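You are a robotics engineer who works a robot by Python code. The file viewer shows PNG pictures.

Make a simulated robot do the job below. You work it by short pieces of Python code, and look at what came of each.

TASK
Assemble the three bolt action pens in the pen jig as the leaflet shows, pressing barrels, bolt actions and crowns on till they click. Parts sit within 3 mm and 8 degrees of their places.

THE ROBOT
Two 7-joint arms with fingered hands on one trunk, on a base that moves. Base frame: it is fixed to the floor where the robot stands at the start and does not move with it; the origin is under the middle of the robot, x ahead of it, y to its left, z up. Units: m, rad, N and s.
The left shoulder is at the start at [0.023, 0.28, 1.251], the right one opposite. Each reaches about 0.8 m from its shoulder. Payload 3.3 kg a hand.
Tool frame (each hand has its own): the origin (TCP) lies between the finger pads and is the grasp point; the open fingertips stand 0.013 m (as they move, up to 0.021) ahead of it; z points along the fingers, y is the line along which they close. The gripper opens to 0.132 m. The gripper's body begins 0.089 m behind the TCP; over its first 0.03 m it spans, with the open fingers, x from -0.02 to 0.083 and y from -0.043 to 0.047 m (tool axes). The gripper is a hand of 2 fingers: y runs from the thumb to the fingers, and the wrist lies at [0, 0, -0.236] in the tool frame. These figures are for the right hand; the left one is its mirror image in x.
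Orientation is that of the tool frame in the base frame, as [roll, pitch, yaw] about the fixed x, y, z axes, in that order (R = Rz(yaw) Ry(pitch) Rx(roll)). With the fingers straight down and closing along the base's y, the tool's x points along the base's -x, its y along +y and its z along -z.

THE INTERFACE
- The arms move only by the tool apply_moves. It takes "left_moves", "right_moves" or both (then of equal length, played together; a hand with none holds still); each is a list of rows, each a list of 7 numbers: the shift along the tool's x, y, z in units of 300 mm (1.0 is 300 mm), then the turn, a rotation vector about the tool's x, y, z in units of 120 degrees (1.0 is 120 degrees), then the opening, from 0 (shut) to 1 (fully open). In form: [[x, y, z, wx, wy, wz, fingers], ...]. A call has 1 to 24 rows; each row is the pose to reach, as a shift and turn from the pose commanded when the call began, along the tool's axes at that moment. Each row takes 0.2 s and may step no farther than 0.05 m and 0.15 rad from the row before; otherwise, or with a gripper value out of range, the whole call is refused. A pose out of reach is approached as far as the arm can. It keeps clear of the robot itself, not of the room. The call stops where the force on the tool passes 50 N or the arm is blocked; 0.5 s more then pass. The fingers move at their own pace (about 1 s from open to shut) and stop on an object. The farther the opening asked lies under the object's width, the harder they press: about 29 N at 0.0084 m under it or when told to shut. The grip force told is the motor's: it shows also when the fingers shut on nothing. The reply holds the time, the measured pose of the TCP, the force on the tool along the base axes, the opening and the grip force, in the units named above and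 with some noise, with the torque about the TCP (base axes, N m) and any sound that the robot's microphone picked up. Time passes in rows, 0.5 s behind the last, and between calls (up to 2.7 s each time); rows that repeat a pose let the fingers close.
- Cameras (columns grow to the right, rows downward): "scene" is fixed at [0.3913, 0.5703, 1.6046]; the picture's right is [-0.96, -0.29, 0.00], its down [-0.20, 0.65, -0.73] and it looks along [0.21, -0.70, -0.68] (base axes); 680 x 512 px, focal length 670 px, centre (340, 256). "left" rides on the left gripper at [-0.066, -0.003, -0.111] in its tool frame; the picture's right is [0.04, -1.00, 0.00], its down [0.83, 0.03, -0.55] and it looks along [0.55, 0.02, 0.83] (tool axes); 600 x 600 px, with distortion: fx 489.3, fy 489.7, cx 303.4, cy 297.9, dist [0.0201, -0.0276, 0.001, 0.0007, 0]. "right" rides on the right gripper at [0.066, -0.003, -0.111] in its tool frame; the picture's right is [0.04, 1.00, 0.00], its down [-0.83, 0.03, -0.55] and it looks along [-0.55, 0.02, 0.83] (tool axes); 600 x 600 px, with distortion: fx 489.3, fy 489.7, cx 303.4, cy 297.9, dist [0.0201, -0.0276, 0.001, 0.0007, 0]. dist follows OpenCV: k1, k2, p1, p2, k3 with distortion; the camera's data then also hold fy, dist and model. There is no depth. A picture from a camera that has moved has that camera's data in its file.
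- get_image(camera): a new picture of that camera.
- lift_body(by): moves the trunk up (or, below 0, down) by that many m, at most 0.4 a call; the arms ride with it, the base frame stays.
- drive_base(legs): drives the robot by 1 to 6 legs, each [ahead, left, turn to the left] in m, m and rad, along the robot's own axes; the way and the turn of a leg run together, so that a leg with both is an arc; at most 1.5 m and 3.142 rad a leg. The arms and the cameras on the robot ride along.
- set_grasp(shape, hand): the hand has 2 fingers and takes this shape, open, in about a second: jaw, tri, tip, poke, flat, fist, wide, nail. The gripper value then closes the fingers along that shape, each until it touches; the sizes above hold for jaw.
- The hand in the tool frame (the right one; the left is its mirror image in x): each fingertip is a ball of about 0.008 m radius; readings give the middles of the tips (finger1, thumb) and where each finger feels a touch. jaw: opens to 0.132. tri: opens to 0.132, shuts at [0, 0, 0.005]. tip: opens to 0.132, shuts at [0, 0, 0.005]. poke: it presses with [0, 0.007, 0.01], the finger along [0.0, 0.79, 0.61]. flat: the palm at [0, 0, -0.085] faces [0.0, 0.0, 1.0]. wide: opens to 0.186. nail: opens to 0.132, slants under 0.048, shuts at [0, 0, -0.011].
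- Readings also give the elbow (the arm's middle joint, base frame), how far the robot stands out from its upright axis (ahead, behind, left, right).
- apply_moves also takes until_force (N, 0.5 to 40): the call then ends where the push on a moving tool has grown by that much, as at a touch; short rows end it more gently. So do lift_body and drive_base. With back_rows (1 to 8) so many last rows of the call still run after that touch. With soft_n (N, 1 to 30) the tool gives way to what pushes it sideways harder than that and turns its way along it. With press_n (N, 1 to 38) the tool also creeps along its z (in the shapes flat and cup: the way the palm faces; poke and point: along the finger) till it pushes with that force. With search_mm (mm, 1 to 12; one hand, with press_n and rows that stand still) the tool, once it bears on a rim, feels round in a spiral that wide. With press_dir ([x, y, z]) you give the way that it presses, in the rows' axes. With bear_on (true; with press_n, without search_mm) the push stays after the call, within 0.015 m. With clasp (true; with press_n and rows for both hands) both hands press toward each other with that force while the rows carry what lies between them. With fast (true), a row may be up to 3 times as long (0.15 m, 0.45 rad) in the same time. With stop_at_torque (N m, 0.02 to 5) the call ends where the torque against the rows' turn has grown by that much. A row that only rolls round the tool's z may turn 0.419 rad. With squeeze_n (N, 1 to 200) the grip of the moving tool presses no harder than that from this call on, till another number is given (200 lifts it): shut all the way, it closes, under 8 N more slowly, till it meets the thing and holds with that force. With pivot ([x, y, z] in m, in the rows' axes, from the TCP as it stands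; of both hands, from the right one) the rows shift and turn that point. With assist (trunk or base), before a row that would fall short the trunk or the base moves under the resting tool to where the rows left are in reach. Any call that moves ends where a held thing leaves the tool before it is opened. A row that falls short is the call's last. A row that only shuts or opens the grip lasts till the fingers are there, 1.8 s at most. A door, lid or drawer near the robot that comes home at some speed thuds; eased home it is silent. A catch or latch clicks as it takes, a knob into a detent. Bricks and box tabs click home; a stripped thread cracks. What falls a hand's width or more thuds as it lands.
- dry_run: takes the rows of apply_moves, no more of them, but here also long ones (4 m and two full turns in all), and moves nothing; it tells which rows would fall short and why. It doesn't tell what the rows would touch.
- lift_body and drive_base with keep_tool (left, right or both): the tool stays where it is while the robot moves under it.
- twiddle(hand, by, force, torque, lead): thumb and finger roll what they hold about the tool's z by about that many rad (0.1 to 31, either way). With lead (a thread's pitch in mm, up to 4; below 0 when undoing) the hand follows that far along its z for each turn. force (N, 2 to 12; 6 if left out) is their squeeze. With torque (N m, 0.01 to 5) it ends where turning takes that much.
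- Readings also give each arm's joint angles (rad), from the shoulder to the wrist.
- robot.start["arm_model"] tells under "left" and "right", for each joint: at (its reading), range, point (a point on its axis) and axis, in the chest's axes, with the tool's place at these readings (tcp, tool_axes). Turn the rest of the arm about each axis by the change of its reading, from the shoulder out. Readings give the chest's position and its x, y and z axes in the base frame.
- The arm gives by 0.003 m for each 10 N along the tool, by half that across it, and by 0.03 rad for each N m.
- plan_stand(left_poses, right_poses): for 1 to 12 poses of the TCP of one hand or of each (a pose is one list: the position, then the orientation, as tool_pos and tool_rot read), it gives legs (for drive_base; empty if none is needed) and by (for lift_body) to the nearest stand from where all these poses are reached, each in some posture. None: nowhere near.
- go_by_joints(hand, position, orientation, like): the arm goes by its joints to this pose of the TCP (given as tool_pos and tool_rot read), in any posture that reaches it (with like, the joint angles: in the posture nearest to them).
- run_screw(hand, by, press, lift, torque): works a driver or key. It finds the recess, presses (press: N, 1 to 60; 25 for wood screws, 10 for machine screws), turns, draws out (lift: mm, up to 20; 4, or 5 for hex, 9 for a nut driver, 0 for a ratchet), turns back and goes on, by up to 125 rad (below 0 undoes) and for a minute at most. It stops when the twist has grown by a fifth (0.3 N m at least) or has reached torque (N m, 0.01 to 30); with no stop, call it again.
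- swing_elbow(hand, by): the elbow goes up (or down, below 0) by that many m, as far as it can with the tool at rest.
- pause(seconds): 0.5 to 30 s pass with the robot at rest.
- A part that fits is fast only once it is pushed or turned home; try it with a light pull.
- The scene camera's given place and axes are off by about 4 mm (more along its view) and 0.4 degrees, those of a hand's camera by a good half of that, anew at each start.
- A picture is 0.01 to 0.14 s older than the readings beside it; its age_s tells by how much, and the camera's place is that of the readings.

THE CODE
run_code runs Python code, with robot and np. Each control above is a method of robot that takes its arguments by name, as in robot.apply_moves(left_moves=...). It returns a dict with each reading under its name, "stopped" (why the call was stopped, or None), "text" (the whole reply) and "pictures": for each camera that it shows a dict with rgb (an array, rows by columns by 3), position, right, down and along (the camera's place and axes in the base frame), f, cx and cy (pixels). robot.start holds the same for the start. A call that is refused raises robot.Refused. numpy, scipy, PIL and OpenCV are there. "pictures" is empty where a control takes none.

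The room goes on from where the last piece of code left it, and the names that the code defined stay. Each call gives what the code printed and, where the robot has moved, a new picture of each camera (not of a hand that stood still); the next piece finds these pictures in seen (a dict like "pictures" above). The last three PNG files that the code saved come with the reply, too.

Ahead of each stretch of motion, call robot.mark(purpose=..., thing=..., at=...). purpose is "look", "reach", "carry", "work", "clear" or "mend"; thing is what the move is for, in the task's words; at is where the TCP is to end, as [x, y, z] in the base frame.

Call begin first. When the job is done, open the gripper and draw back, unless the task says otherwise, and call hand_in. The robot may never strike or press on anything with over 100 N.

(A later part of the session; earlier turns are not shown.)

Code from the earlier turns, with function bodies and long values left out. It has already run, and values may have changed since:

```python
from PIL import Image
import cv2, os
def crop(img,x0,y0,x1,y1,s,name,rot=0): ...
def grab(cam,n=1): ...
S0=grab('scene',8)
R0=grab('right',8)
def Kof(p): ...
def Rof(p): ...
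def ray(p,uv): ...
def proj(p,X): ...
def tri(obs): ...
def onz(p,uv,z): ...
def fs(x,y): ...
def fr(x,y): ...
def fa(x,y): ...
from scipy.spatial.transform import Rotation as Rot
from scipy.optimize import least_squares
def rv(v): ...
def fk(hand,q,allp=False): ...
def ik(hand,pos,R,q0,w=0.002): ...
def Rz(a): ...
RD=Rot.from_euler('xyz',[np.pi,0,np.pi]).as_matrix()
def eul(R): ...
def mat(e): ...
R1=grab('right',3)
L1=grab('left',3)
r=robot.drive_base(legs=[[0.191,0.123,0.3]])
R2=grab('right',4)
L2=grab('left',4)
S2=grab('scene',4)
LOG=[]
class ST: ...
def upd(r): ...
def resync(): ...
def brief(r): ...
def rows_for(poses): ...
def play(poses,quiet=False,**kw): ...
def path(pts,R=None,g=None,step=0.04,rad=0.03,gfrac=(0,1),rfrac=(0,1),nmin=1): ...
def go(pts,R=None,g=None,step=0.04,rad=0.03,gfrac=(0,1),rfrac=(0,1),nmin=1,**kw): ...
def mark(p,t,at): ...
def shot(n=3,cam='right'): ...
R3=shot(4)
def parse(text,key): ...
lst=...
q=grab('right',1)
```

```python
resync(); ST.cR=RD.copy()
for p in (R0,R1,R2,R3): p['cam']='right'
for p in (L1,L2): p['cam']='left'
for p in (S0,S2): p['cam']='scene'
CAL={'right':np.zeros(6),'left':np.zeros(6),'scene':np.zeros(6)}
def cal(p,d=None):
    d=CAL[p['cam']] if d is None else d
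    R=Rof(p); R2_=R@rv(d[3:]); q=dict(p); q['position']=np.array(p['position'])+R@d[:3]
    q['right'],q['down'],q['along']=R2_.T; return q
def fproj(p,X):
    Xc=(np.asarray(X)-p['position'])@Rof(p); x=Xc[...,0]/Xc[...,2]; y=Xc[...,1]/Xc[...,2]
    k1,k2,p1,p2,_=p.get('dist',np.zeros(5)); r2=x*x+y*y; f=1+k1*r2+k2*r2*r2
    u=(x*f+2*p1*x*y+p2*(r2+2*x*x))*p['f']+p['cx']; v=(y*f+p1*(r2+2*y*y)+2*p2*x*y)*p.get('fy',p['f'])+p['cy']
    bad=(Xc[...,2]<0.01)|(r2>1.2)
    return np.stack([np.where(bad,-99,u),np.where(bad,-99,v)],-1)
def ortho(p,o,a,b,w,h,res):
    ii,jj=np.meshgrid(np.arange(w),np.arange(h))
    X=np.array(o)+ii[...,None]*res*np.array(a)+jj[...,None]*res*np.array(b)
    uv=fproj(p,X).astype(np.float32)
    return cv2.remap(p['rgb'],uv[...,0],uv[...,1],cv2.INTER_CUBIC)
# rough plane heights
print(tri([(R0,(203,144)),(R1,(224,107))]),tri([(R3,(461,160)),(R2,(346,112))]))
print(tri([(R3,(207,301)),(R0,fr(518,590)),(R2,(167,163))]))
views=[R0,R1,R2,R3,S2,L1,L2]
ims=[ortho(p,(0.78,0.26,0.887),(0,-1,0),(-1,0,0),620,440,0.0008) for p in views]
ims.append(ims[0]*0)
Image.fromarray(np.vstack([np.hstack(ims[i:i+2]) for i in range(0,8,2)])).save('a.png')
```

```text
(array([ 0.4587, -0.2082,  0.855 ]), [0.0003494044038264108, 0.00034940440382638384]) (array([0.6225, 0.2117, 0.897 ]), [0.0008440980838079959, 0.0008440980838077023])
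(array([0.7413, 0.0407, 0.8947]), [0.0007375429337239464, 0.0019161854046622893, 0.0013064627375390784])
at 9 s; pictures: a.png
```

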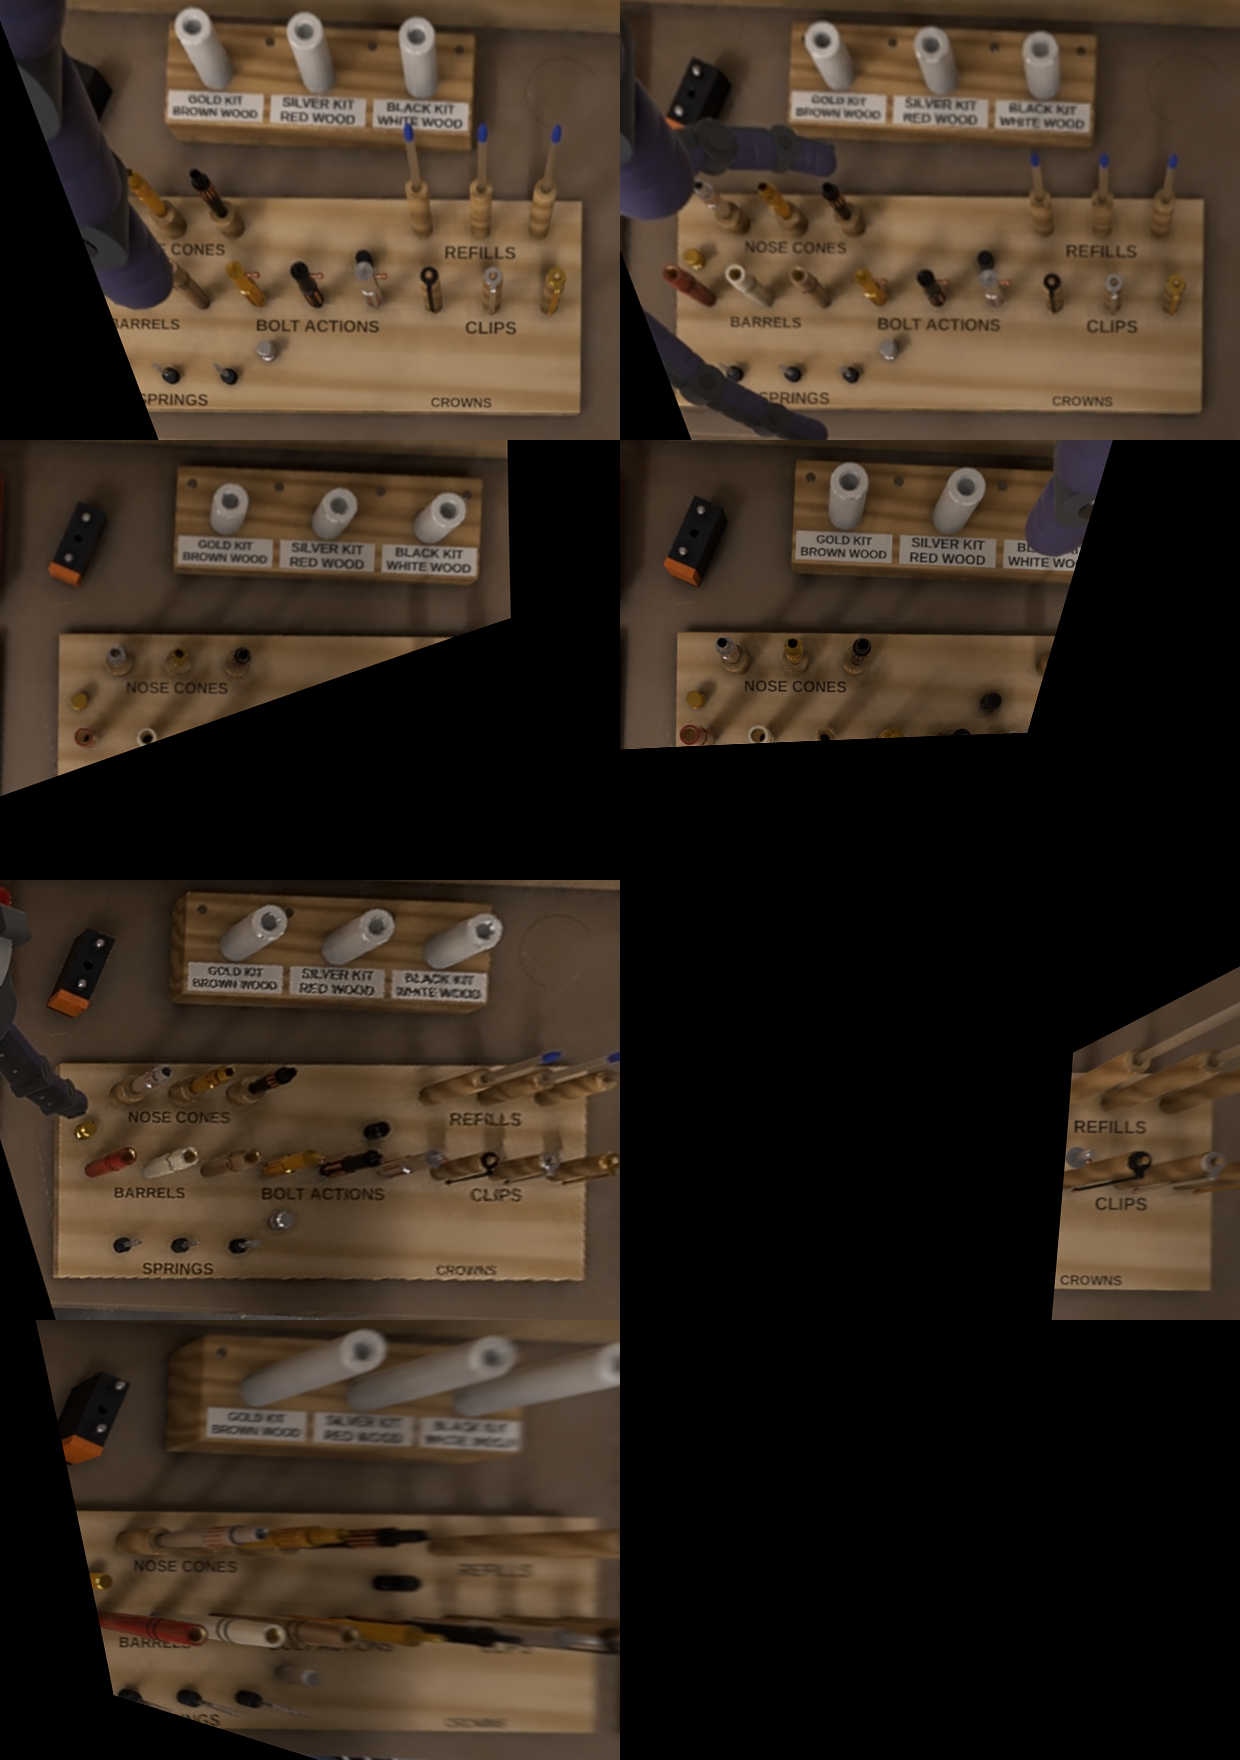

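```python
def gray(im): return cv2.cvtColor(im,cv2.COLOR_RGB2GRAY).astype(np.float32)
def patch(p,X,a,b,hw,hh,res):
    w=int(round(hw/res));h=int(round(hh/res))
    return gray(ortho(p,np.array(X)-w*res*np.array(a)-h*res*np.array(b),a,b,2*w+1,2*h+1,res))
def subpix(M):
    j,i=np.unravel_index(np.argmax(M),M.shape)
    if j in(0,M.shape[0]-1) or i in (0,M.shape[1]-1): return None
    dx=0.5*(M[j,i-1]-M[j,i+1])/(M[j,i-1]-2*M[j,i]+M[j,i+1]); dy=0.5*(M[j-1,i]-M[j+1,i])/(M[j-1,i]-2*M[j,i]+M[j+1,i])
    return i+dx,j+dy,M[j,i]
def hp(g,s): return cv2.GaussianBlur(g,(0,0),1.0)-cv2.GaussianBlur(g,(0,0),s)
def match(f,p,srch,res=0.0003):
    pc=cal(p); X=f['X'];a=f['a'];b=f['b']
    cs=fproj(pc,np.array([X+sa*f['hw']*a+sb*f['hh']*b for sa in(-1,1) for sb in (-1,1)]))
    H,W=p['rgb'].shape[:2]
    if cs.min()<1 or cs[:,0].max()>W-2 or cs[:,1].max()>H-2: return None
    ref=cal(f['ref']); o,d=ray(ref,f['uv']); n=np.cross(a,b); Xr=o+d*((X-o)@n)/(d@n)
    T=patch(ref,Xr,a,b,f['hw'],f['hh'],res); I=patch(pc,X,a,b,f['hw']+srch,f['hh']+srch,res)
    T=cv2.GaussianBlur(T,(0,0),1.2); I=cv2.GaussianBlur(I,(0,0),1.2)
    M=cv2.matchTemplate(I,T,cv2.TM_CCOEFF_NORMED); s=subpix(M)
    if s is None: return None
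    Y=X+(s[0]-(M.shape[1]-1)/2)*res*a+(s[1]-(M.shape[0]-1)/2)*res*b
    return fproj(pc,Y),s[2]
FE={}
A_=np.array([0,-1.,0]);B_=np.array([-1.,0,0])
def addf(name,ref,px,py,z,hw,hh):
    X=np.array([0.78-py*0.0008,0.26-px*0.0008,0.887]); uv=fproj(ref,X); X=onz(ref,uv,z)
    FE[name]=dict(X=X,a=A_,b=B_,hw=hw,hh=hh,ref=ref,uv=uv)
for n,ref,px,py,hw,hh in [('NOSE',R3,143,246,.016,.006),('CONES',R3,202,247,.02,.006),('BARR',R1,128,322,.015,.006),('ELS',R1,166,322,.014,.006),('BOLT',R0,277,326,.018,.007),('ACTIONS',R0,342,326,.03,.007),('REFILLS',R0,480,253,.03,.007),('CLIPS',R0,491,328,.022,.007),('CROWNS',R0,461,402,.026,.005),('RINGS',R0,182,399,.022,.006),('c1',R3,58,192,.008,.008),('c2',R0,581,201,.008,.008)]:
    addf(n,ref,px,py,0.887,hw,hh)
for n,ref,px,py,hw,hh in [('GOLD',R3,207,106,.016,.012),('GKIT',R3,247,108,.016,.012),('SILV',R3,307,110,.018,.012),('SKIT',R3,352,112,.018,.012),('BLACK',R2,405,120,.018,.012),('BKIT',R2,452,121,.018,.012),('s0',R3,191,37,.005,.005),('s1',R3,282,41,.005,.005),('s2',R3,389,45,.005,.005),('s3',R0,459,49,.005,.005)]:
    addf(n,ref,px,py,0.896,hw,hh)
VIEWS=[R0,R1,R2,R3,S2,L1,L2]
def collect(srch,thr=0.8):
    obs=[]
    for n,f in FE.items():
        for i,p in enumerate(VIEWS):
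            if p is f['ref']: obs.append((n,i,f['uv'],1.0)); continue
            m=match(f,p,srch)
            if m and m[1]>thr: obs.append((n,i,m[0],m[1]))
    return obs
def BA(obs,verbose=True,pose_sig=(0.0002,0.0005)):
    from collections import Counter
    cnt=Counter(o[0] for o in obs); names=[n for n in FE if cnt[n]>=2]; obs=[o for o in obs if cnt[o[0]]>=2]
    cams=['right','left','scene']; nv=len(VIEWS)
    x0=np.r_[np.concatenate([CAL[c] for c in cams]),np.zeros(6*nv),np.concatenate([FE[n]['X'] for n in names])]
    sig=np.r_[[.0015]*3,[.003]*3,[.0015]*3,[.003]*3,[.004]*3,[.006]*3]
    idx=np.array([names.index(o[0]) for o in obs]); vi=np.array([o[1] for o in obs]); uv=np.array([o[2] for o in obs])
    ps=np.concatenate([np.r_[[pose_sig[0]]*3,[pose_sig[1]]*3]*VIEWS[i].get('loose',1) for i in range(nv)])
    def f(x,raw=False):
        X=x[18+6*nv:].reshape(-1,3); out=np.zeros_like(uv)
        for i,p in enumerate(VIEWS):
            k=cams.index(p['cam']); pc=cal(p,x[6*k:6*k+6]+x[18+6*i:24+6*i]); m=vi==i
            if m.any(): out[m]=fproj(pc,X[idx[m]])-uv[m]
        if raw: return out
        return np.r_[out.ravel()/0.25,x[:18]/sig,x[18:18+6*nv]/ps]
    s=least_squares(f,x0,loss='soft_l1',f_scale=2,x_scale=0.001)
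    for k,c in enumerate(cams): CAL[c]=s.x[6*k:6*k+6]
    for n,X in zip(names,s.x[18+6*nv:].reshape(-1,3)): FE[n]['X']=X
    e=f(s.x,True)
    if verbose:
        C=np.linalg.inv(s.jac.T@s.jac)
        for k,c in enumerate(cams): print(c,(CAL[c]*1e3).round(2),'+-',(np.sqrt(np.diag(C))[6*k:6*k+6]*1e3).round(2))
        for i,p in enumerate(VIEWS): print(i,p['cam'],(vi==i).sum(),np.sqrt((e[vi==i]**2).mean()).round(2) if (vi==i).any() else '',(s.x[18+6*i:24+6*i]*1e3).round(2))
    return s,e,obs
R2['loose']=5;L2['loose']=5
s,e,ob=BA(collect(0.014,0.8),False)
s,e,ob=BA(collect(0.004,0.8),False)
s,e,ob=BA(collect(0.003,0.82))
for n,f in FE.items(): print(n,f['X'],[o[1] for o in ob if o[0]==n])
```

```text
right [-0.75  0.33 -1.32 -3.16  0.18  3.31] +- [1.13 1.14 1.23 1.6  1.2  1.68]
left [-0.31 -1.38 -0.28  2.63 -0.92  0.04] +- [1.15 1.27 1.12 2.64 2.34 2.35]
scene [-2.37 -0.75  0.4  -3.22  9.77  0.35] +- [2.52 2.37 1.53 2.55 2.64 2.09]
0 right 17 0.06 [-0.13  0.33  0.09 -1.44 -0.74  0.32]
1 right 20 0.09 [ 0.11 -0.12 -0.1   0.53  0.67 -0.17]
2 right 13 0.11 [ 0.05  0.51 -0.77 -0.69 -0.24  1.05]
3 right 10 0.06 [ 0.01 -0.17  0.02  0.32  0.05 -0.09]
4 scene 20 0.11 [-0.01 -0.    0.   -0.02  0.05  0.  ]
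5 left 3 0.02 [-0.02 -0.05 -0.02  0.12 -0.04 -0.02]
6 left 6 0.02 [ 0.34  0.73  0.39 -1.3   0.38  0.56]
NOSE [0.5832 0.1451 0.8907] [1, 2, 3, 4, 6]
CONES [0.5823 0.0982 0.8904] [0, 1, 2, 3, 4, 6]
BARR [0.5233 0.1573 0.8907] [1, 4, 6]
ELS [0.5233 0.127  0.8907] [0, 1, 4]
BOLT [0.5213 0.0373 0.8902] [0, 1, 4]
ACTIONS [ 0.5212 -0.0145  0.8899] [0, 1, 4]
REFILLS [ 0.5795 -0.1249  0.8893] [0, 1, 4, 5]
CLIPS [ 0.5194 -0.1336  0.8893] [0, 1, 4, 5]
CROWNS [ 0.4601 -0.1094  0.8896] [0, 1, 4, 5]
RINGS [0.4631 0.1131 0.8907] [0, 1, 4]
c1 [0.6267 0.2129 0.8895] [2, 3, 4]
c2 [ 0.6213 -0.2061  0.8889] [0, 1, 6]
GOLD [0.6893 0.0943 0.9003] [0, 1, 2, 3, 4, 6]
GKIT [0.6877 0.0635 0.9003] [0, 1, 2, 3, 4]
SILV [0.6861 0.0173 0.9   ] [0, 1, 2, 3, 4]
SKIT [ 0.6845 -0.0174  0.8999] [0, 1, 2, 3, 4]
BLACK [ 0.6816 -0.0598  0.8995] [1, 2, 4]
BKIT [ 0.6807 -0.0967  0.8995] [0, 1, 2, 4]
s0 [0.7427 0.1065 0.9001] [2, 3, 4, 6]
s1 [0.7396 0.0363 0.9002] [0, 1, 2, 3, 4]
s2 [ 0.736  -0.046   0.9004] [0, 1, 2, 3, 4]
s3 [ 0.7333 -0.1092  0.8999] [0, 1, 2]
at 9 s; pictures: none, as the robot has not moved
```

```python
from scipy.ndimage import map_coordinates
from scipy.optimize import minimize
def circ(c,r,th): return np.array(c)+r*np.stack([np.cos(th),np.sin(th),0*th],-1)
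def G(p):
    if 'g' not in p: p['g']=gray(p['rgb'])
    return p['g']
def samp(p,uv): return map_coordinates(G(p),[uv[...,1],uv[...,0]],order=3,mode='nearest',prefilter=False)
def fitc(views,c,r,pol,arc=(0,2*np.pi),fixz=False,fixr=False,d=0.7):
    # pol=+1: brighter outside
    th=np.linspace(*arc,60); pcs=[cal(p) for p in views]
    def unpack(x): return np.array(c)+np.array([x[0],x[1],0 if fixz else x[2]])*1e-3, r+(0 if fixr else x[3])*1e-3
    def cost(x,dd):
        cc_,rr=unpack(x); t=0
        for p,pc in zip(views,pcs):
            u=fproj(pc,circ(cc_,rr,th)); tg=fproj(pc,circ(cc_,rr,th+1e-3))-u; n=np.stack([tg[:,1],-tg[:,0]],-1); n/=np.linalg.norm(n,axis=1)[:,None]
            n*=np.sign(np.sum(n*(u-fproj(pc,cc_)),1))[:,None]
            gd=(samp(p,u+dd*n)-samp(p,u-dd*n))
            gd=np.abs(gd) if pol==0 else pol*gd
            t+=np.mean(np.sign(gd)*np.sqrt(np.abs(gd)+1)-np.sign(gd))
        return -t
    x=np.zeros(4)
    for dd in (1.8,d):
        s=minimize(cost,x,args=(dd,),method='Nelder-Mead',options=dict(initial_simplex=x+np.vstack([np.zeros(4),np.eye(4)*(0.6 if dd>1 else .2)]),xatol=0.01,fatol=1e-3)); x=s.x
    return (*unpack(x),-s.fun/len(views))
def zoom(p,X,half=40,s=8,circles=(),pts=(),lines=(),rot=None,gain=1.0):
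    pc=cal(p); u=fproj(pc,np.array(X,float)); x0=int(round(u[0]))-half; y0=int(round(u[1]))-half
    M=np.array([[s,0,-x0*s+(s-1)/2],[0,s,-y0*s+(s-1)/2]],float)
    im=cv2.warpAffine(p['rgb'],M,(2*half*s,2*half*s),flags=cv2.INTER_LANCZOS4)
    if gain!=1: im=(255*(im/255.)**(1/gain)).astype(np.uint8)
    im=np.ascontiguousarray(im)
    T=lambda Y:(fproj(pc,np.array(Y,float))@M[:,:2].T+M[:,2])
    for c,r in circles:
        for q in T(circ(c,r,np.linspace(0,2*np.pi,36,endpoint=False))): cv2.circle(im,tuple(int(v) for v in q.round()),1,(0,255,0),-1)
    for Y in pts: cv2.drawMarker(im,tuple(int(v) for v in T(Y).round()),(255,0,0),cv2.MARKER_CROSS,10,1)
    for a,b in lines: cv2.line(im,tuple(int(v) for v in T(a).round()),tuple(int(v) for v in T(b).round()),(0,255,255),1)
    if p['cam']!='scene': im=im[::-1,::-1]
    return im
def save(ims,name='a.png',cols=None):
    cols=cols or len(ims); h=max(i.shape[0] for i in ims); w=max(i.shape[1] for i in ims)
    rows=(len(ims)+cols-1)//cols; out=np.zeros((rows*h,cols*w,3),np.uint8)
    for k,i in enumerate(ims): out[k//cols*h:k//cols*h+i.shape[0],k%cols*w:k%cols*w+i.shape[1]]=i
    Image.fromarray(out).save(name)
CUP={}
for n,uvs,vs in [('gold',[(R3,(256,303)),(R0,fr(371,564))],[R0,R1,R2,R3,L2]),('silver',[(R3,(136,294)),(R0,fr(590,577))],[R0,R1,R2,R3,L2]),('black',[(R2,(45,100)),(R0,fr(813,592))],[R0,R1,R2,L2])]:
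    X,_=tri([(cal(p),u) for p,u in uvs]); c,r_,q=fitc(vs,X,0.0055,1); print(n,X,c,r_,q); CUP[n]=c
NOSE={}
for n,u3,u2 in [('silver',(409,146),(311,85)),('gold',(323,141.5),(267,67)),('black',(236,136),(220,48))]:
    X=onz(cal(R3),u3,0.946); c,r_,q=fitc([R3,L2,R2],X,0.003,1); print(n,X,c,r_,q); NOSE[n]=c
save([zoom(p,CUP['gold'],25,8,[(CUP['gold'],.0055),(CUP['gold'],.012)]) for p in (R3,R0,L2,S2)]+[zoom(p,NOSE['silver']-[0,0,.015],50,4,[(NOSE['silver'],.003)],gain=1.5) for p in (R3,R2,L2,S2)],cols=4)
```

```text
gold [0.7151 0.0811 0.9348] [0.7154 0.0807 0.934 ] 0.005779976191583309 4.939357757568359
silver [0.7105 0.0009 0.9358] [0.712  0.0004 0.9335] 0.0057312805815210935 4.408728408813476
black [ 0.7041 -0.0794  0.9369] [ 0.7034 -0.0791  0.9389] 0.005326286028190458 3.3138558864593506
silver [0.6028 0.1654 0.946 ] [0.602  0.1654 0.9462] 0.0029448949935642703 3.831502914428711
gold [0.6022 0.119  0.946 ] [0.602  0.119  0.9456] 0.0030535244606332604 3.3247410456339517
black [0.6011 0.0726 0.946 ] [0.6009 0.0725 0.9455] 0.0035761275674463544 2.6286741892496743
at 9 s; pictures: a.png
```

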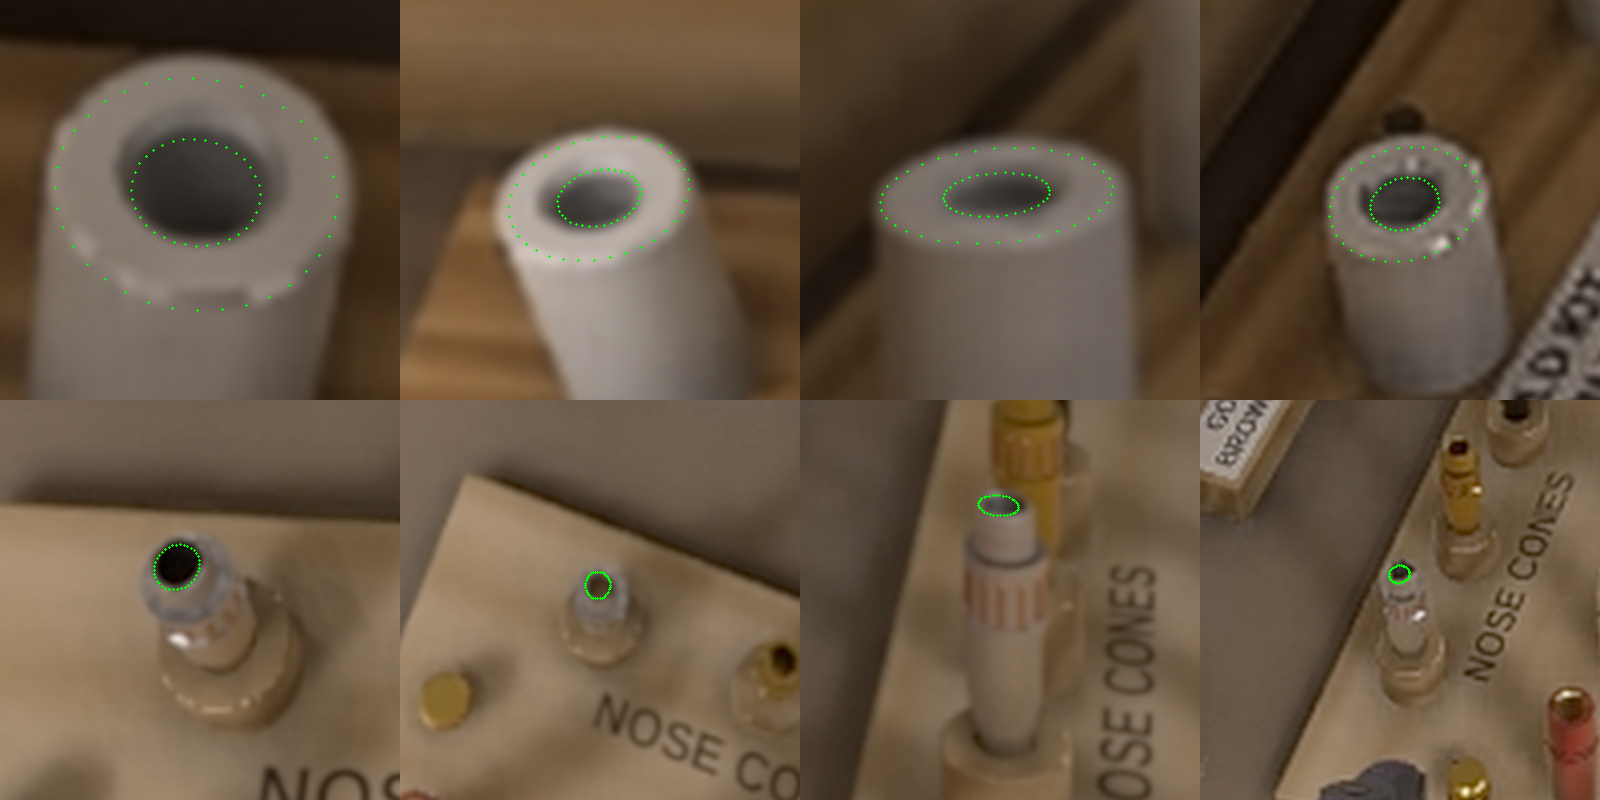

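```python
def shot(n=3,cam='right'):
    p=grab(cam,n); p['cam']=cam; p['tp']=ST.pos.copy(); p['tR']=ST.R.copy(); return p
L3=shot(4,'left'); VIEWS.append(L3)
mark('reach','gold nose cone',[0.602,0.119,0.941])
go([(0.602,0.119,0.975)],R=RD,g=0.22,gfrac=(0,0.7),nmin=6)
R4=shot(4); L4=shot(3,'left'); S4=shot(3,'scene')
print(ST.r['right_fingertips'])
save([zoom(R4,ST.pos,150,3,pts=[ST.pos],circles=[(NOSE['gold'],0.003)],gain=1.4),zoom(L4,ST.pos,75,6,pts=[ST.pos],gain=1.4)])
```

```text
t 11.0 pos [0.6026 0.1173 0.9776] err mm [ 0.6 -1.7  2.6] tilt/yaw [-0.005  0.001  0.002] F [0.0, -0.4, -0.2] T [0.02, -0.01, 0.01] w 0.0402 gf 2.8 stop None ['right_fingertips: [[0.0005, 0.0236, 0.0049], [0.0, -0.0317, 0.0048]]', "right joints allow a turn about the tool's z of: [1.571, -4.712]"]
[[0.0005, 0.0236, 0.0049], [0.0, -0.0317, 0.0048]]
at 11 s; pictures: scene, right, a.png
```

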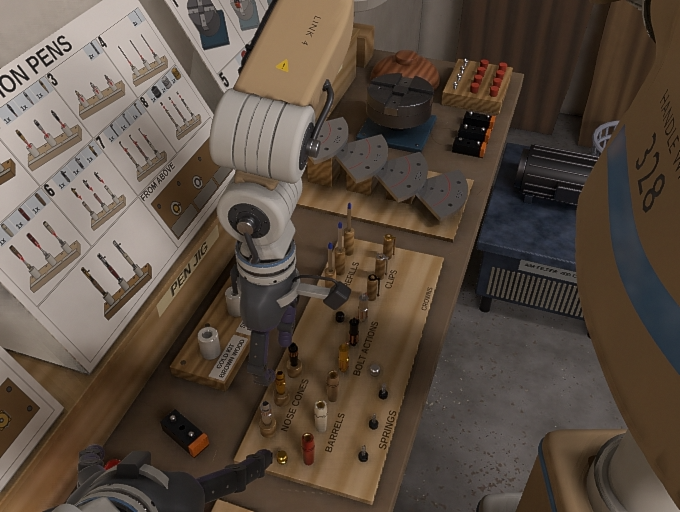

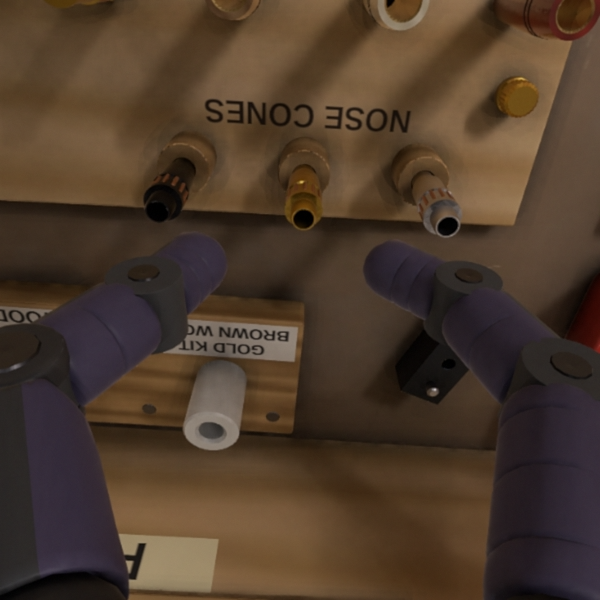

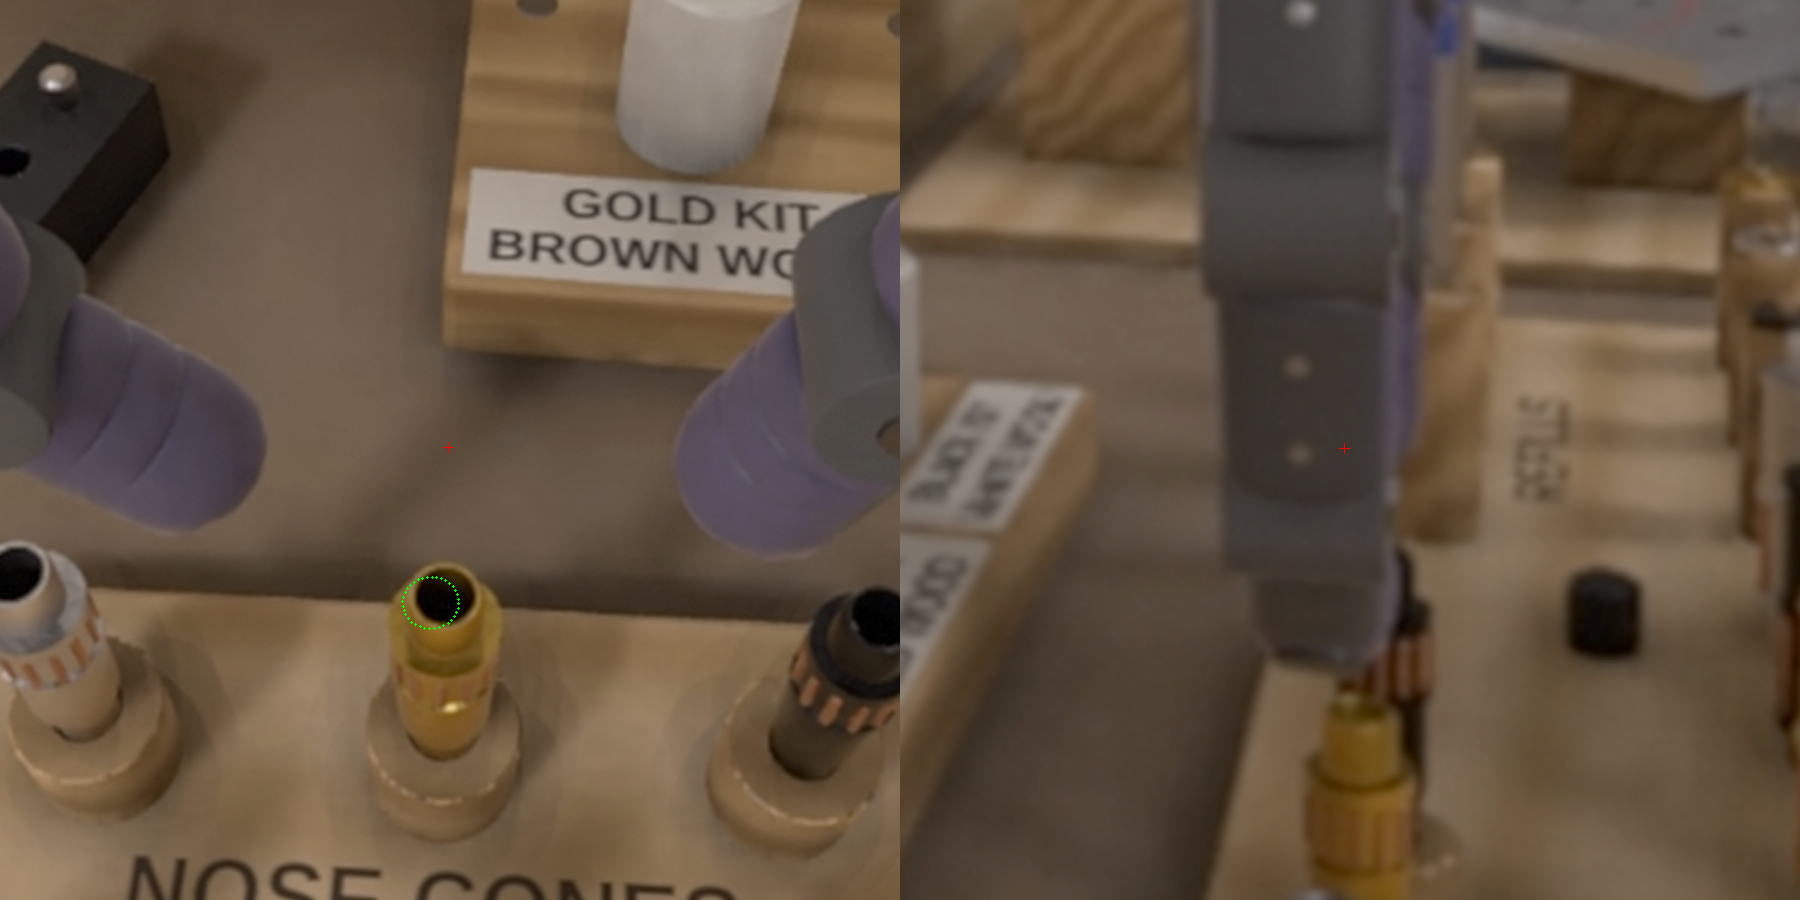

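```python
R5=shot(4); print(R4['position'],R5['position'],seen['right']['position'],R4['age_s'],R5['age_s'])
print(Rot.from_matrix(Rof(R4).T@Rof(R5)).as_rotvec())
print(np.abs(R5['rgb'].astype(float)-R4['rgb']).mean())
print(ST.r['text'])
L5=shot(3,'left'); print(L3['position'],L4['position'],L5['position'])
save([zoom(R5,ST.pos,150,3,pts=[ST.pos],circles=[(NOSE['gold'],0.003)],gain=1.4),zoom(L5,ST.pos,75,6,pts=[ST.pos],gain=1.4)])
```

```text
[0.5371 0.1161 1.0897] [0.5371 0.1161 1.0897] [0.5371 0.1161 1.0897] 0.05 0.05
[0. 0. 0.]
2.0071833333333333
time_s: 11.0
left_tool_pos: [0.6123, 0.3165, 1.0739]
left_tool_rot: [3.134, -0.822, -1.3]
left_wrist_force: [0.0, -0.8, 0.2]
left_torque: [0.01, 0.0, -0.01]
left_width: 0.1322
left_gripper_force: 0.0
left_shape: jaw
left_fingertips: [[0.0005, 0.0733, 0.0047], [0.0003, -0.0747, 0.0049]]
left_joint angles: [1.333, 0.363, -1.546, 1.138, -0.855, 0.429, -0.764]
left_elbow: [0.3505, 0.5746, 1.331]
right_tool_pos: [0.6026, 0.1173, 0.9776]
right_tool_rot: [-3.137, -0.001, -3.14]
right_wrist_force: [0.0, -0.4, -0.2]
right_torque: [0.02, -0.01, 0.01]
right_width: 0.0402
right_gripper_force: 2.8
right_shape: jaw
right_fingertips: [[0.0005, 0.0236, 0.0049], [0.0, -0.0317, 0.0048]]
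right_joint angles: [1.625, 0.147, -2.196, 1.454, -0.965, 0.117, 1.623]
right_elbow: [0.5579, -0.0481, 1.3957]
right joints allow a turn about the tool's z of: [1.571, -4.712]
trunk travel left (down, up): [-0.673, 0.088]
robot x, y, heading: [0.1723, 0.1496, 0.298]
stands out: [0.557, 0.312, 0.422, 0.37]
chest position: [0.1781, 0.1494, 1.3949]
chest axes: [[0.9565, 0.2917, -0.0057], [-0.2917, 0.9565, -0.0003], [0.0053, 0.002, 1.0]]
[0.5827 0.4403 1.1011] [0.5826 0.4407 1.1014] [0.5826 0.4407 1.1014]
at 11 s; pictures: a.png
```

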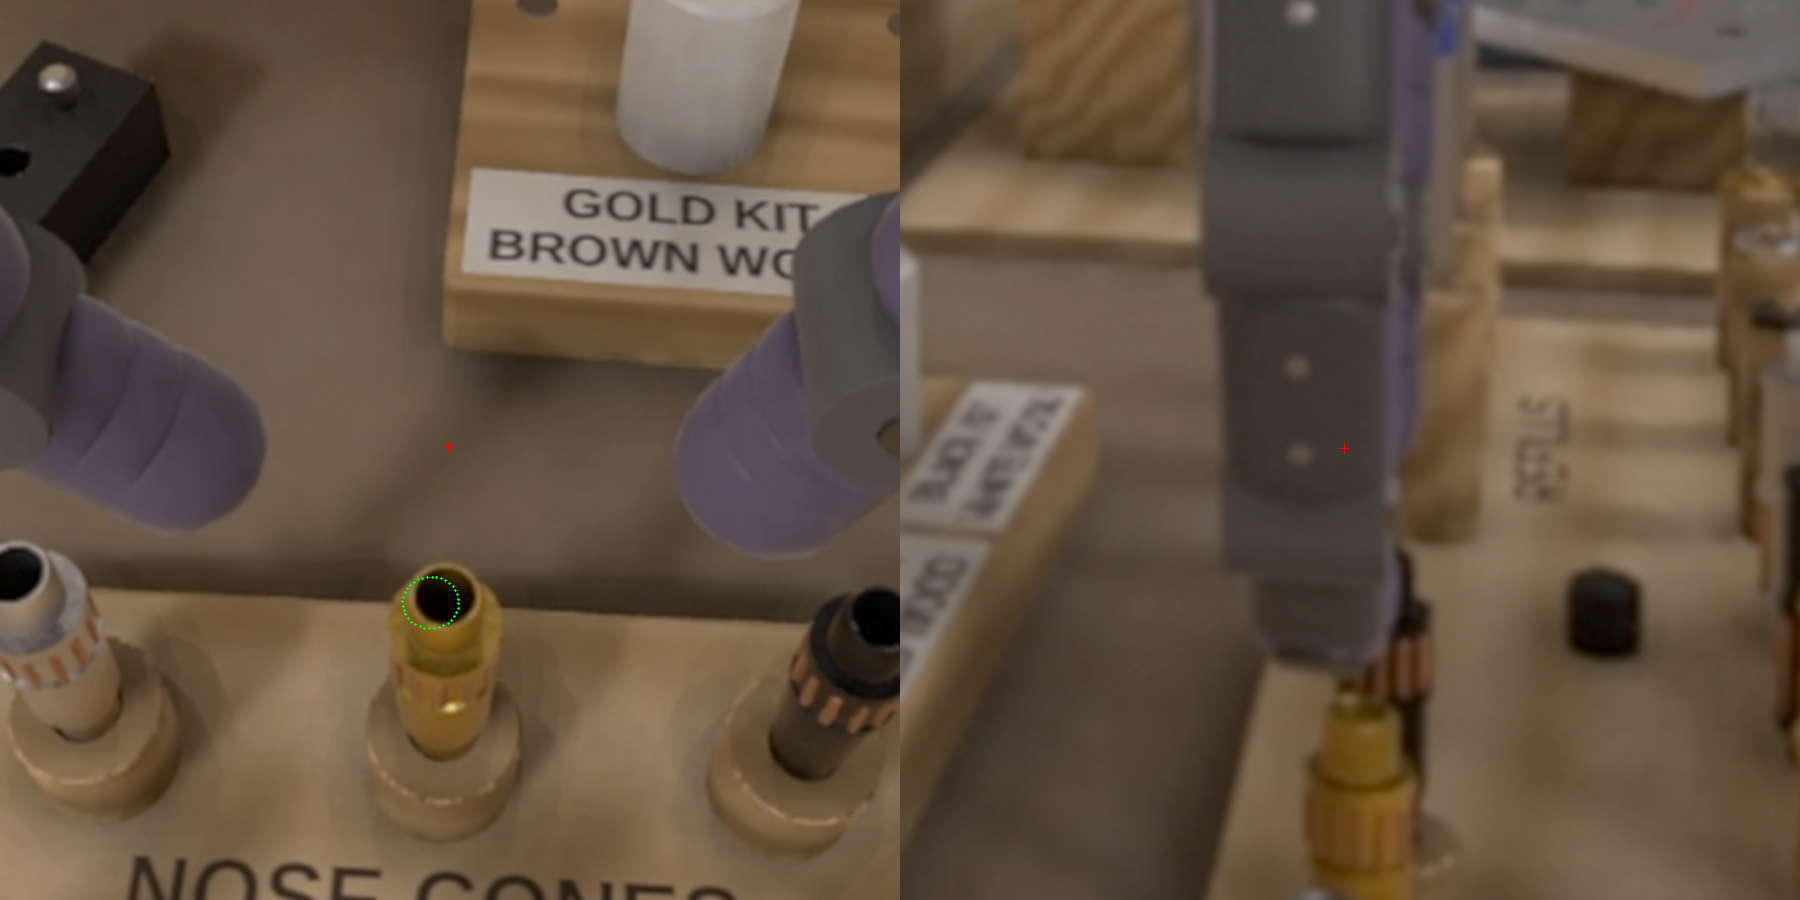

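```python
R4['loose']=10; VIEWS.append(R4); VIEWS.append(L4)
s,e,ob=BA(collect(0.004,0.82),pose_sig=(0.0003,0.001))
for n in ('NOSE','CONES','GOLD','c1'): print(n,FE[n]['X'])
for n in NOSE:
    print(n,onz(cal(R3),fproj(cal(R3),NOSE[n]),0.946),fitc([R4],onz(cal(R4),{'gold':(304,219),'silver':(447,227),'black':(157,211)}[n],0.946),0.003,1,fixz=True))
```

```text
right [-0.52  0.39 -1.08 -3.5  -0.52  1.11] +- [1.11 1.14 1.17 1.91 1.45 1.54]
left [-0.27 -1.15 -0.22  1.37  0.01  0.75] +- [1.13 1.21 1.04 2.08 1.88 2.09]
scene [-2.14 -0.37  0.54 -2.32  9.07 -1.27] +- [2.25 2.28 1.41 2.58 2.53 2.03]
0 right 17 0.05 [-0.08  0.31  0.1  -1.98 -1.01  0.57]
1 right 20 0.09 [ 0.08 -0.05 -0.13  0.37  0.95 -0.09]
2 right 13 0.11 [ 0.    0.42 -0.9  -0.06  0.4   1.33]
3 right 10 0.06 [-0.04 -0.24  0.02  0.76 -0.03 -0.38]
4 scene 20 0.11 [-0.01 -0.    0.   -0.06  0.2  -0.04]
5 left 3 0.03 [-0.03 -0.11 -0.02  0.42 -0.12 -0.15]
6 left 7 0.03 [ 0.09  0.28  0.38 -0.84  0.51 -1.37]
7 left 8 0.02 [ 0.01  0.01  0.   -0.05  0.1   0.13]
8 right 6 0.07 [ 1.24 -0.57 -0.18  0.23 -0.34 -1.12]
9 left 6 0.04 [ 0.01  0.04 -0.01 -0.18  0.01  0.16]
NOSE [0.5832 0.1447 0.8907]
CONES [0.5824 0.0978 0.8905]
GOLD [0.6894 0.0941 0.9003]
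c1 [0.6266 0.2126 0.8892]
silver [0.6021 0.1654 0.946 ] (array([0.6033, 0.1642, 0.946 ]), np.float64(0.003206235140912521), np.float64(6.902749538421631))
gold [0.6018 0.119  0.946 ] (array([0.6027, 0.1176, 0.946 ]), np.float64(0.0032176912575916207), np.float64(5.8256402015686035))
black [0.6008 0.0725 0.946 ] (array([0.6023, 0.0708, 0.946 ]), np.float64(0.00341215513023579), np.float64(3.1133663654327393))
at 11 s; pictures: none, as the robot has not moved
```

```python
r=robot.pause(seconds=0.5); upd(r); brief(r)
R5=shot(4); R5['loose']=10; VIEWS.remove(R4) if False else None
VIEWS[8]=R5
s,e,ob=BA(collect(0.004,0.82),pose_sig=(0.0003,0.001))
print(fitc([R5],NOSE['gold'],0.003,1,fixz=True))
save([zoom(R5,ST.pos,150,3,pts=[ST.pos],circles=[(NOSE['gold'],0.003)],gain=1.4)])
```

```text
t 11.6 pos [0.6032 0.1196 0.9779] err mm [1.2 0.6 2.9] tilt/yaw [-0.005 -0.001  0.002] F [0.2, 0.0, -0.9] T [0.0, 0.02, 0.06] w 0.0281 gf 0.1 stop None ['right_mean force: [0.11, 0.02, -0.19]', 'right_fingertips: [[-0.0003, 0.0213, 0.0055], [0.0004, -0.0223, 0.0051]]']
right [-0.52  0.39 -1.08 -3.46 -0.51  1.08] +- [1.11 1.14 1.17 1.9  1.45 1.54]
left [-0.3  -1.16 -0.22  1.38  0.04  0.73] +- [1.13 1.21 1.04 2.07 1.88 2.09]
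scene [-2.08 -0.44  0.51 -2.42  9.03 -1.27] +- [2.25 2.29 1.41 2.58 2.53 2.03]
0 right 17 0.05 [-0.08  0.31  0.1  -1.99 -1.    0.56]
1 right 20 0.09 [ 0.08 -0.04 -0.13  0.36  0.96 -0.1 ]
2 right 13 0.12 [-0.02  0.39 -0.88 -0.09  0.43  1.36]
3 right 10 0.06 [-0.03 -0.25  0.03  0.75 -0.04 -0.37]
4 scene 20 0.11 [-0.01 -0.    0.   -0.07  0.2  -0.04]
5 left 3 0.02 [-0.03 -0.11 -0.02  0.43 -0.12 -0.15]
6 left 8 0.03 [-0.06  0.32  0.41 -0.71  0.75 -0.99]
7 left 8 0.02 [ 0.01  0.01  0.   -0.06  0.08  0.12]
8 right 6 0.07 [ 1.48  0.43 -0.55  2.01 -0.16 -1.21]
9 left 6 0.04 [ 0.01  0.04 -0.01 -0.18  0.01  0.15]
(array([0.6022, 0.1173, 0.9456]), np.float64(0.0032150101912503887), np.float64(5.886359214782715))
at 12 s; pictures: scene, right, a.png
```

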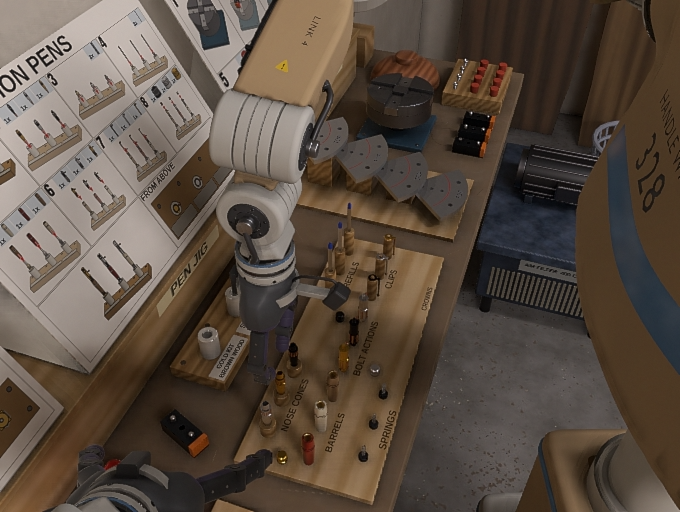

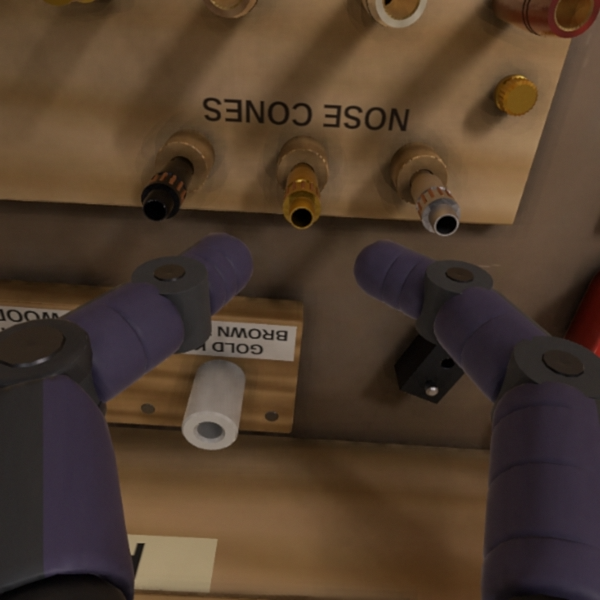

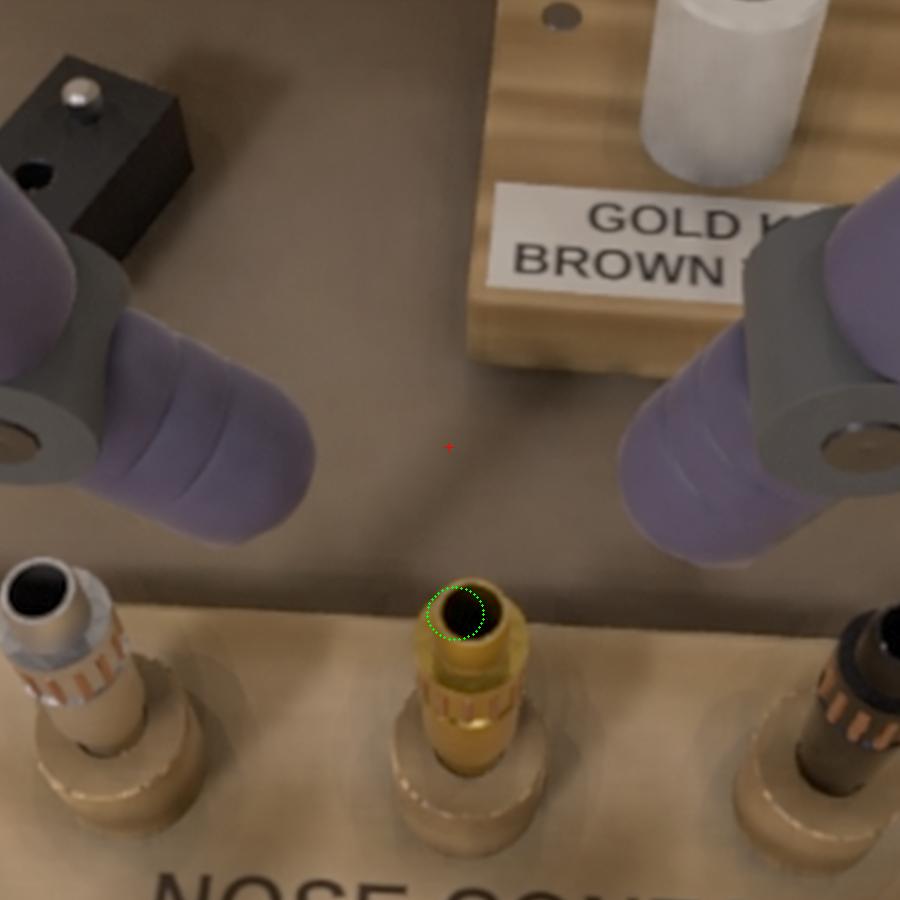

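```python
print(R4['position'],R5['position'])
for p in (R3,R4,R5):
    T=p.get('tR',None)
    if T is not None: print(T.T@(p['position']-p['tp']),Rot.from_matrix(T.T@Rof(p)).as_rotvec())
print(ST.r['right_joint angles'],ST.r['chest position'])
CT_p=np.array([0.0659,-0.0009,-0.1121]); CT_R=rv([-0.4655,-0.4475,1.482])
def toolcam(p):
    q=dict(p); q['position']=CT_p.copy(); q['right'],q['down'],q['along']=CT_R.T; return q
def sphere_outline(pc,c,r):
    v=np.array(c)-pc['position']; d=np.linalg.norm(v); v/=d; a=np.cross(v,[0,1,0.1]); a/=np.linalg.norm(a); b=np.cross(v,a)
    th=np.linspace(0,2*np.pi,40,endpoint=False)[:,None]
    return np.array(c)-v*r*r/d+r*np.sqrt(1-r*r/d/d)*(a*np.cos(th)+b*np.sin(th))
def show_tips(p,tips,half=110,s=7):
    q=toolcam(p); pc=cal(q)
    im=zoom(q,[0,0,0.005],half,s,pts=[[0,0,0.005]]+list(tips),circles=[],lines=[(a,b) for t in tips for o in [sphere_outline(pc,t,0.008)] for a,b in zip(o[::2],o[1::2])],gain=1.5)
    return im
im=show_tips(R5,ST.r['right_fingertips']); save([im[400:1200]])
```

```text
[0.5371 0.1161 1.0897] [0.5369 0.1165 1.0885]
[ 0.0657 -0.0006 -0.112 ] [-0.4663 -0.4448  1.4831]
[ 0.0656 -0.0016 -0.112 ] [-0.4652 -0.4463  1.4828]
[ 0.0662 -0.0035 -0.1107] [-0.4655 -0.4469  1.4836]
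[1.625, 0.145, -2.196, 1.45, -0.965, 0.117, 1.621] [0.1781, 0.1494, 1.3948]
at 12 s; pictures: a.png
```

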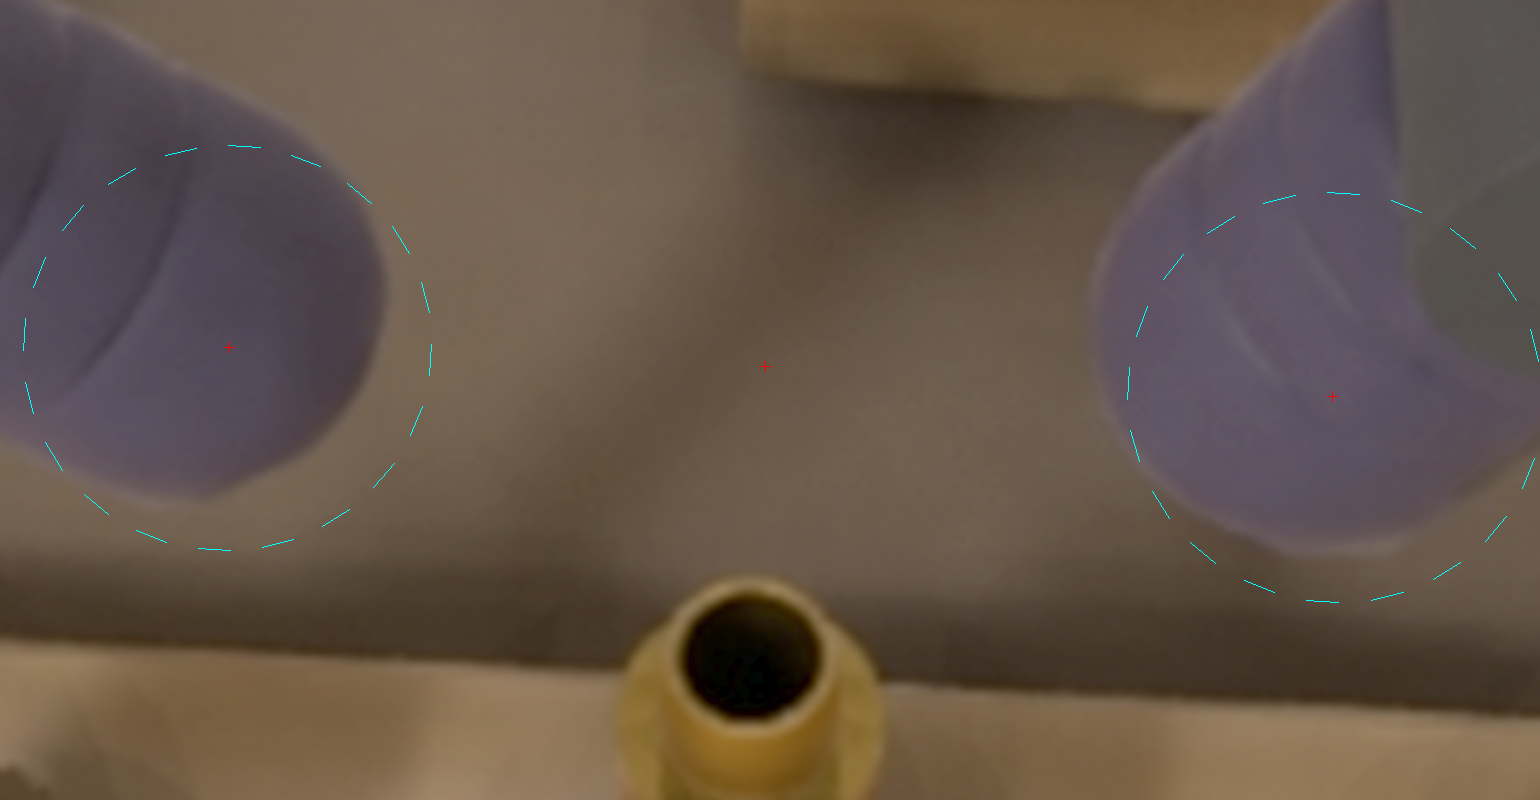

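```python
L6=shot(5,'left')
def locate(p,srch=0.004,sig=(0.002,0.0015),thr=0.82,verbose=False):
    obs=[]
    for n,f in FE.items():
        m=match(f,p,srch)
        if m and m[1]>thr: obs.append((n,f['X'],m[0]))
    if not obs:
        print('no features'); return p
    X=np.array([o[1] for o in obs]); uv=np.array([o[2] for o in obs]); base=CAL[p['cam']]
    sg=np.r_[[sig[0]]*3,[sig[1]]*3]
    f=lambda d:np.r_[(fproj(cal(p,base+d),X)-uv).ravel()/0.25,d/sg]
    s=least_squares(f,np.zeros(6),loss='soft_l1',f_scale=1.5,x_scale=0.001)
    pc=cal(p,base+s.x); R=Rof(pc)@rv(base[3:]).T
    dp=pc['position']-cal(p)['position']
    q=dict(p); q['right'],q['down'],q['along']=R.T; q['position']=pc['position']-R@base[:3]
    q['nf']=len(obs); q['dp']=dp
    if verbose: print('loc',p['cam'],[o[0] for o in obs],'dp',(dp*1e3).round(2),'dr',(s.x[3:]*1e3).round(1),'rms',(np.sqrt(np.mean(s.fun[:-6]**2))*.25).round(2))
    return q
L6=locate(L6,verbose=True); R5l=locate(R5,verbose=True); S6=locate(shot(4,'scene'),verbose=True)
for n in NOSE: print(n,fitc([R5l,R3],NOSE[n],0.003,1))
def ony(p,uv,y):
    o,d=ray(p,uv); return o+d*(y-o[1])/d[1]
# rectified side view on the plane of the finger's back
im=ortho(cal(L6),(0.63,0.165,1.06),(-1,0,0),(0,0,-1),600,1400,0.0001)
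im2=ortho(cal(L6),(0.63,0.119,1.06),(-1,0,0),(0,0,-1),600,1400,0.0001)
for I in (im,im2):
    I[:]=(255*(I/255.)**0.6).astype(np.uint8)
    for k in range(0,600,100): I[::6,k]=(0,255,0)
    for k in range(0,1400,100): I[k,::6]=(0,255,0)
save([im,im2])
pc=cal(R5l); print(pc['position'], 'tool from nominal',pc['position']-Rof(pc)@(CT_R@rv(CAL['right'][3:])).T@np.array([0.066,-0.0025,-0.111]))
```

```text
loc left ['NOSE', 'CONES', 'BARR', 'GOLD', 'GKIT', 's0', 's2'] dp [-0.45 -0.27  0.25] dr [0.9 1.2 0.6] rms 0.58
loc right ['NOSE', 'CONES', 'c1', 'GOLD', 's0', 's1'] dp [-0.26  1.3   0.41] dr [ 0.5  0.6 -0.7] rms 0.08
loc scene ['NOSE', 'CONES', 'BARR', 'ELS', 'BOLT', 'ACTIONS', 'CLIPS', 'CROWNS', 'RINGS', 'c1', 'GOLD', 'GKIT', 's0', 's1'] dp [ 0.04 -0.01 -0.12] dr [0.  0.3 0.1] rms 0.04
silver (array([0.6033, 0.1658, 0.944 ]), np.float64(0.003218434171924387), np.float64(6.262445449829102))
gold (array([0.6029, 0.1188, 0.9437]), np.float64(0.00324364484007131), np.float64(5.351641654968262))
black (array([0.6017, 0.0721, 0.9458]), np.float64(0.0034192666314176155), np.float64(3.0485191345214844))
[0.5364 0.1173 1.09  ] tool from nominal [0.6024 0.1194 0.979 ]
at 12 s; pictures: a.png
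```

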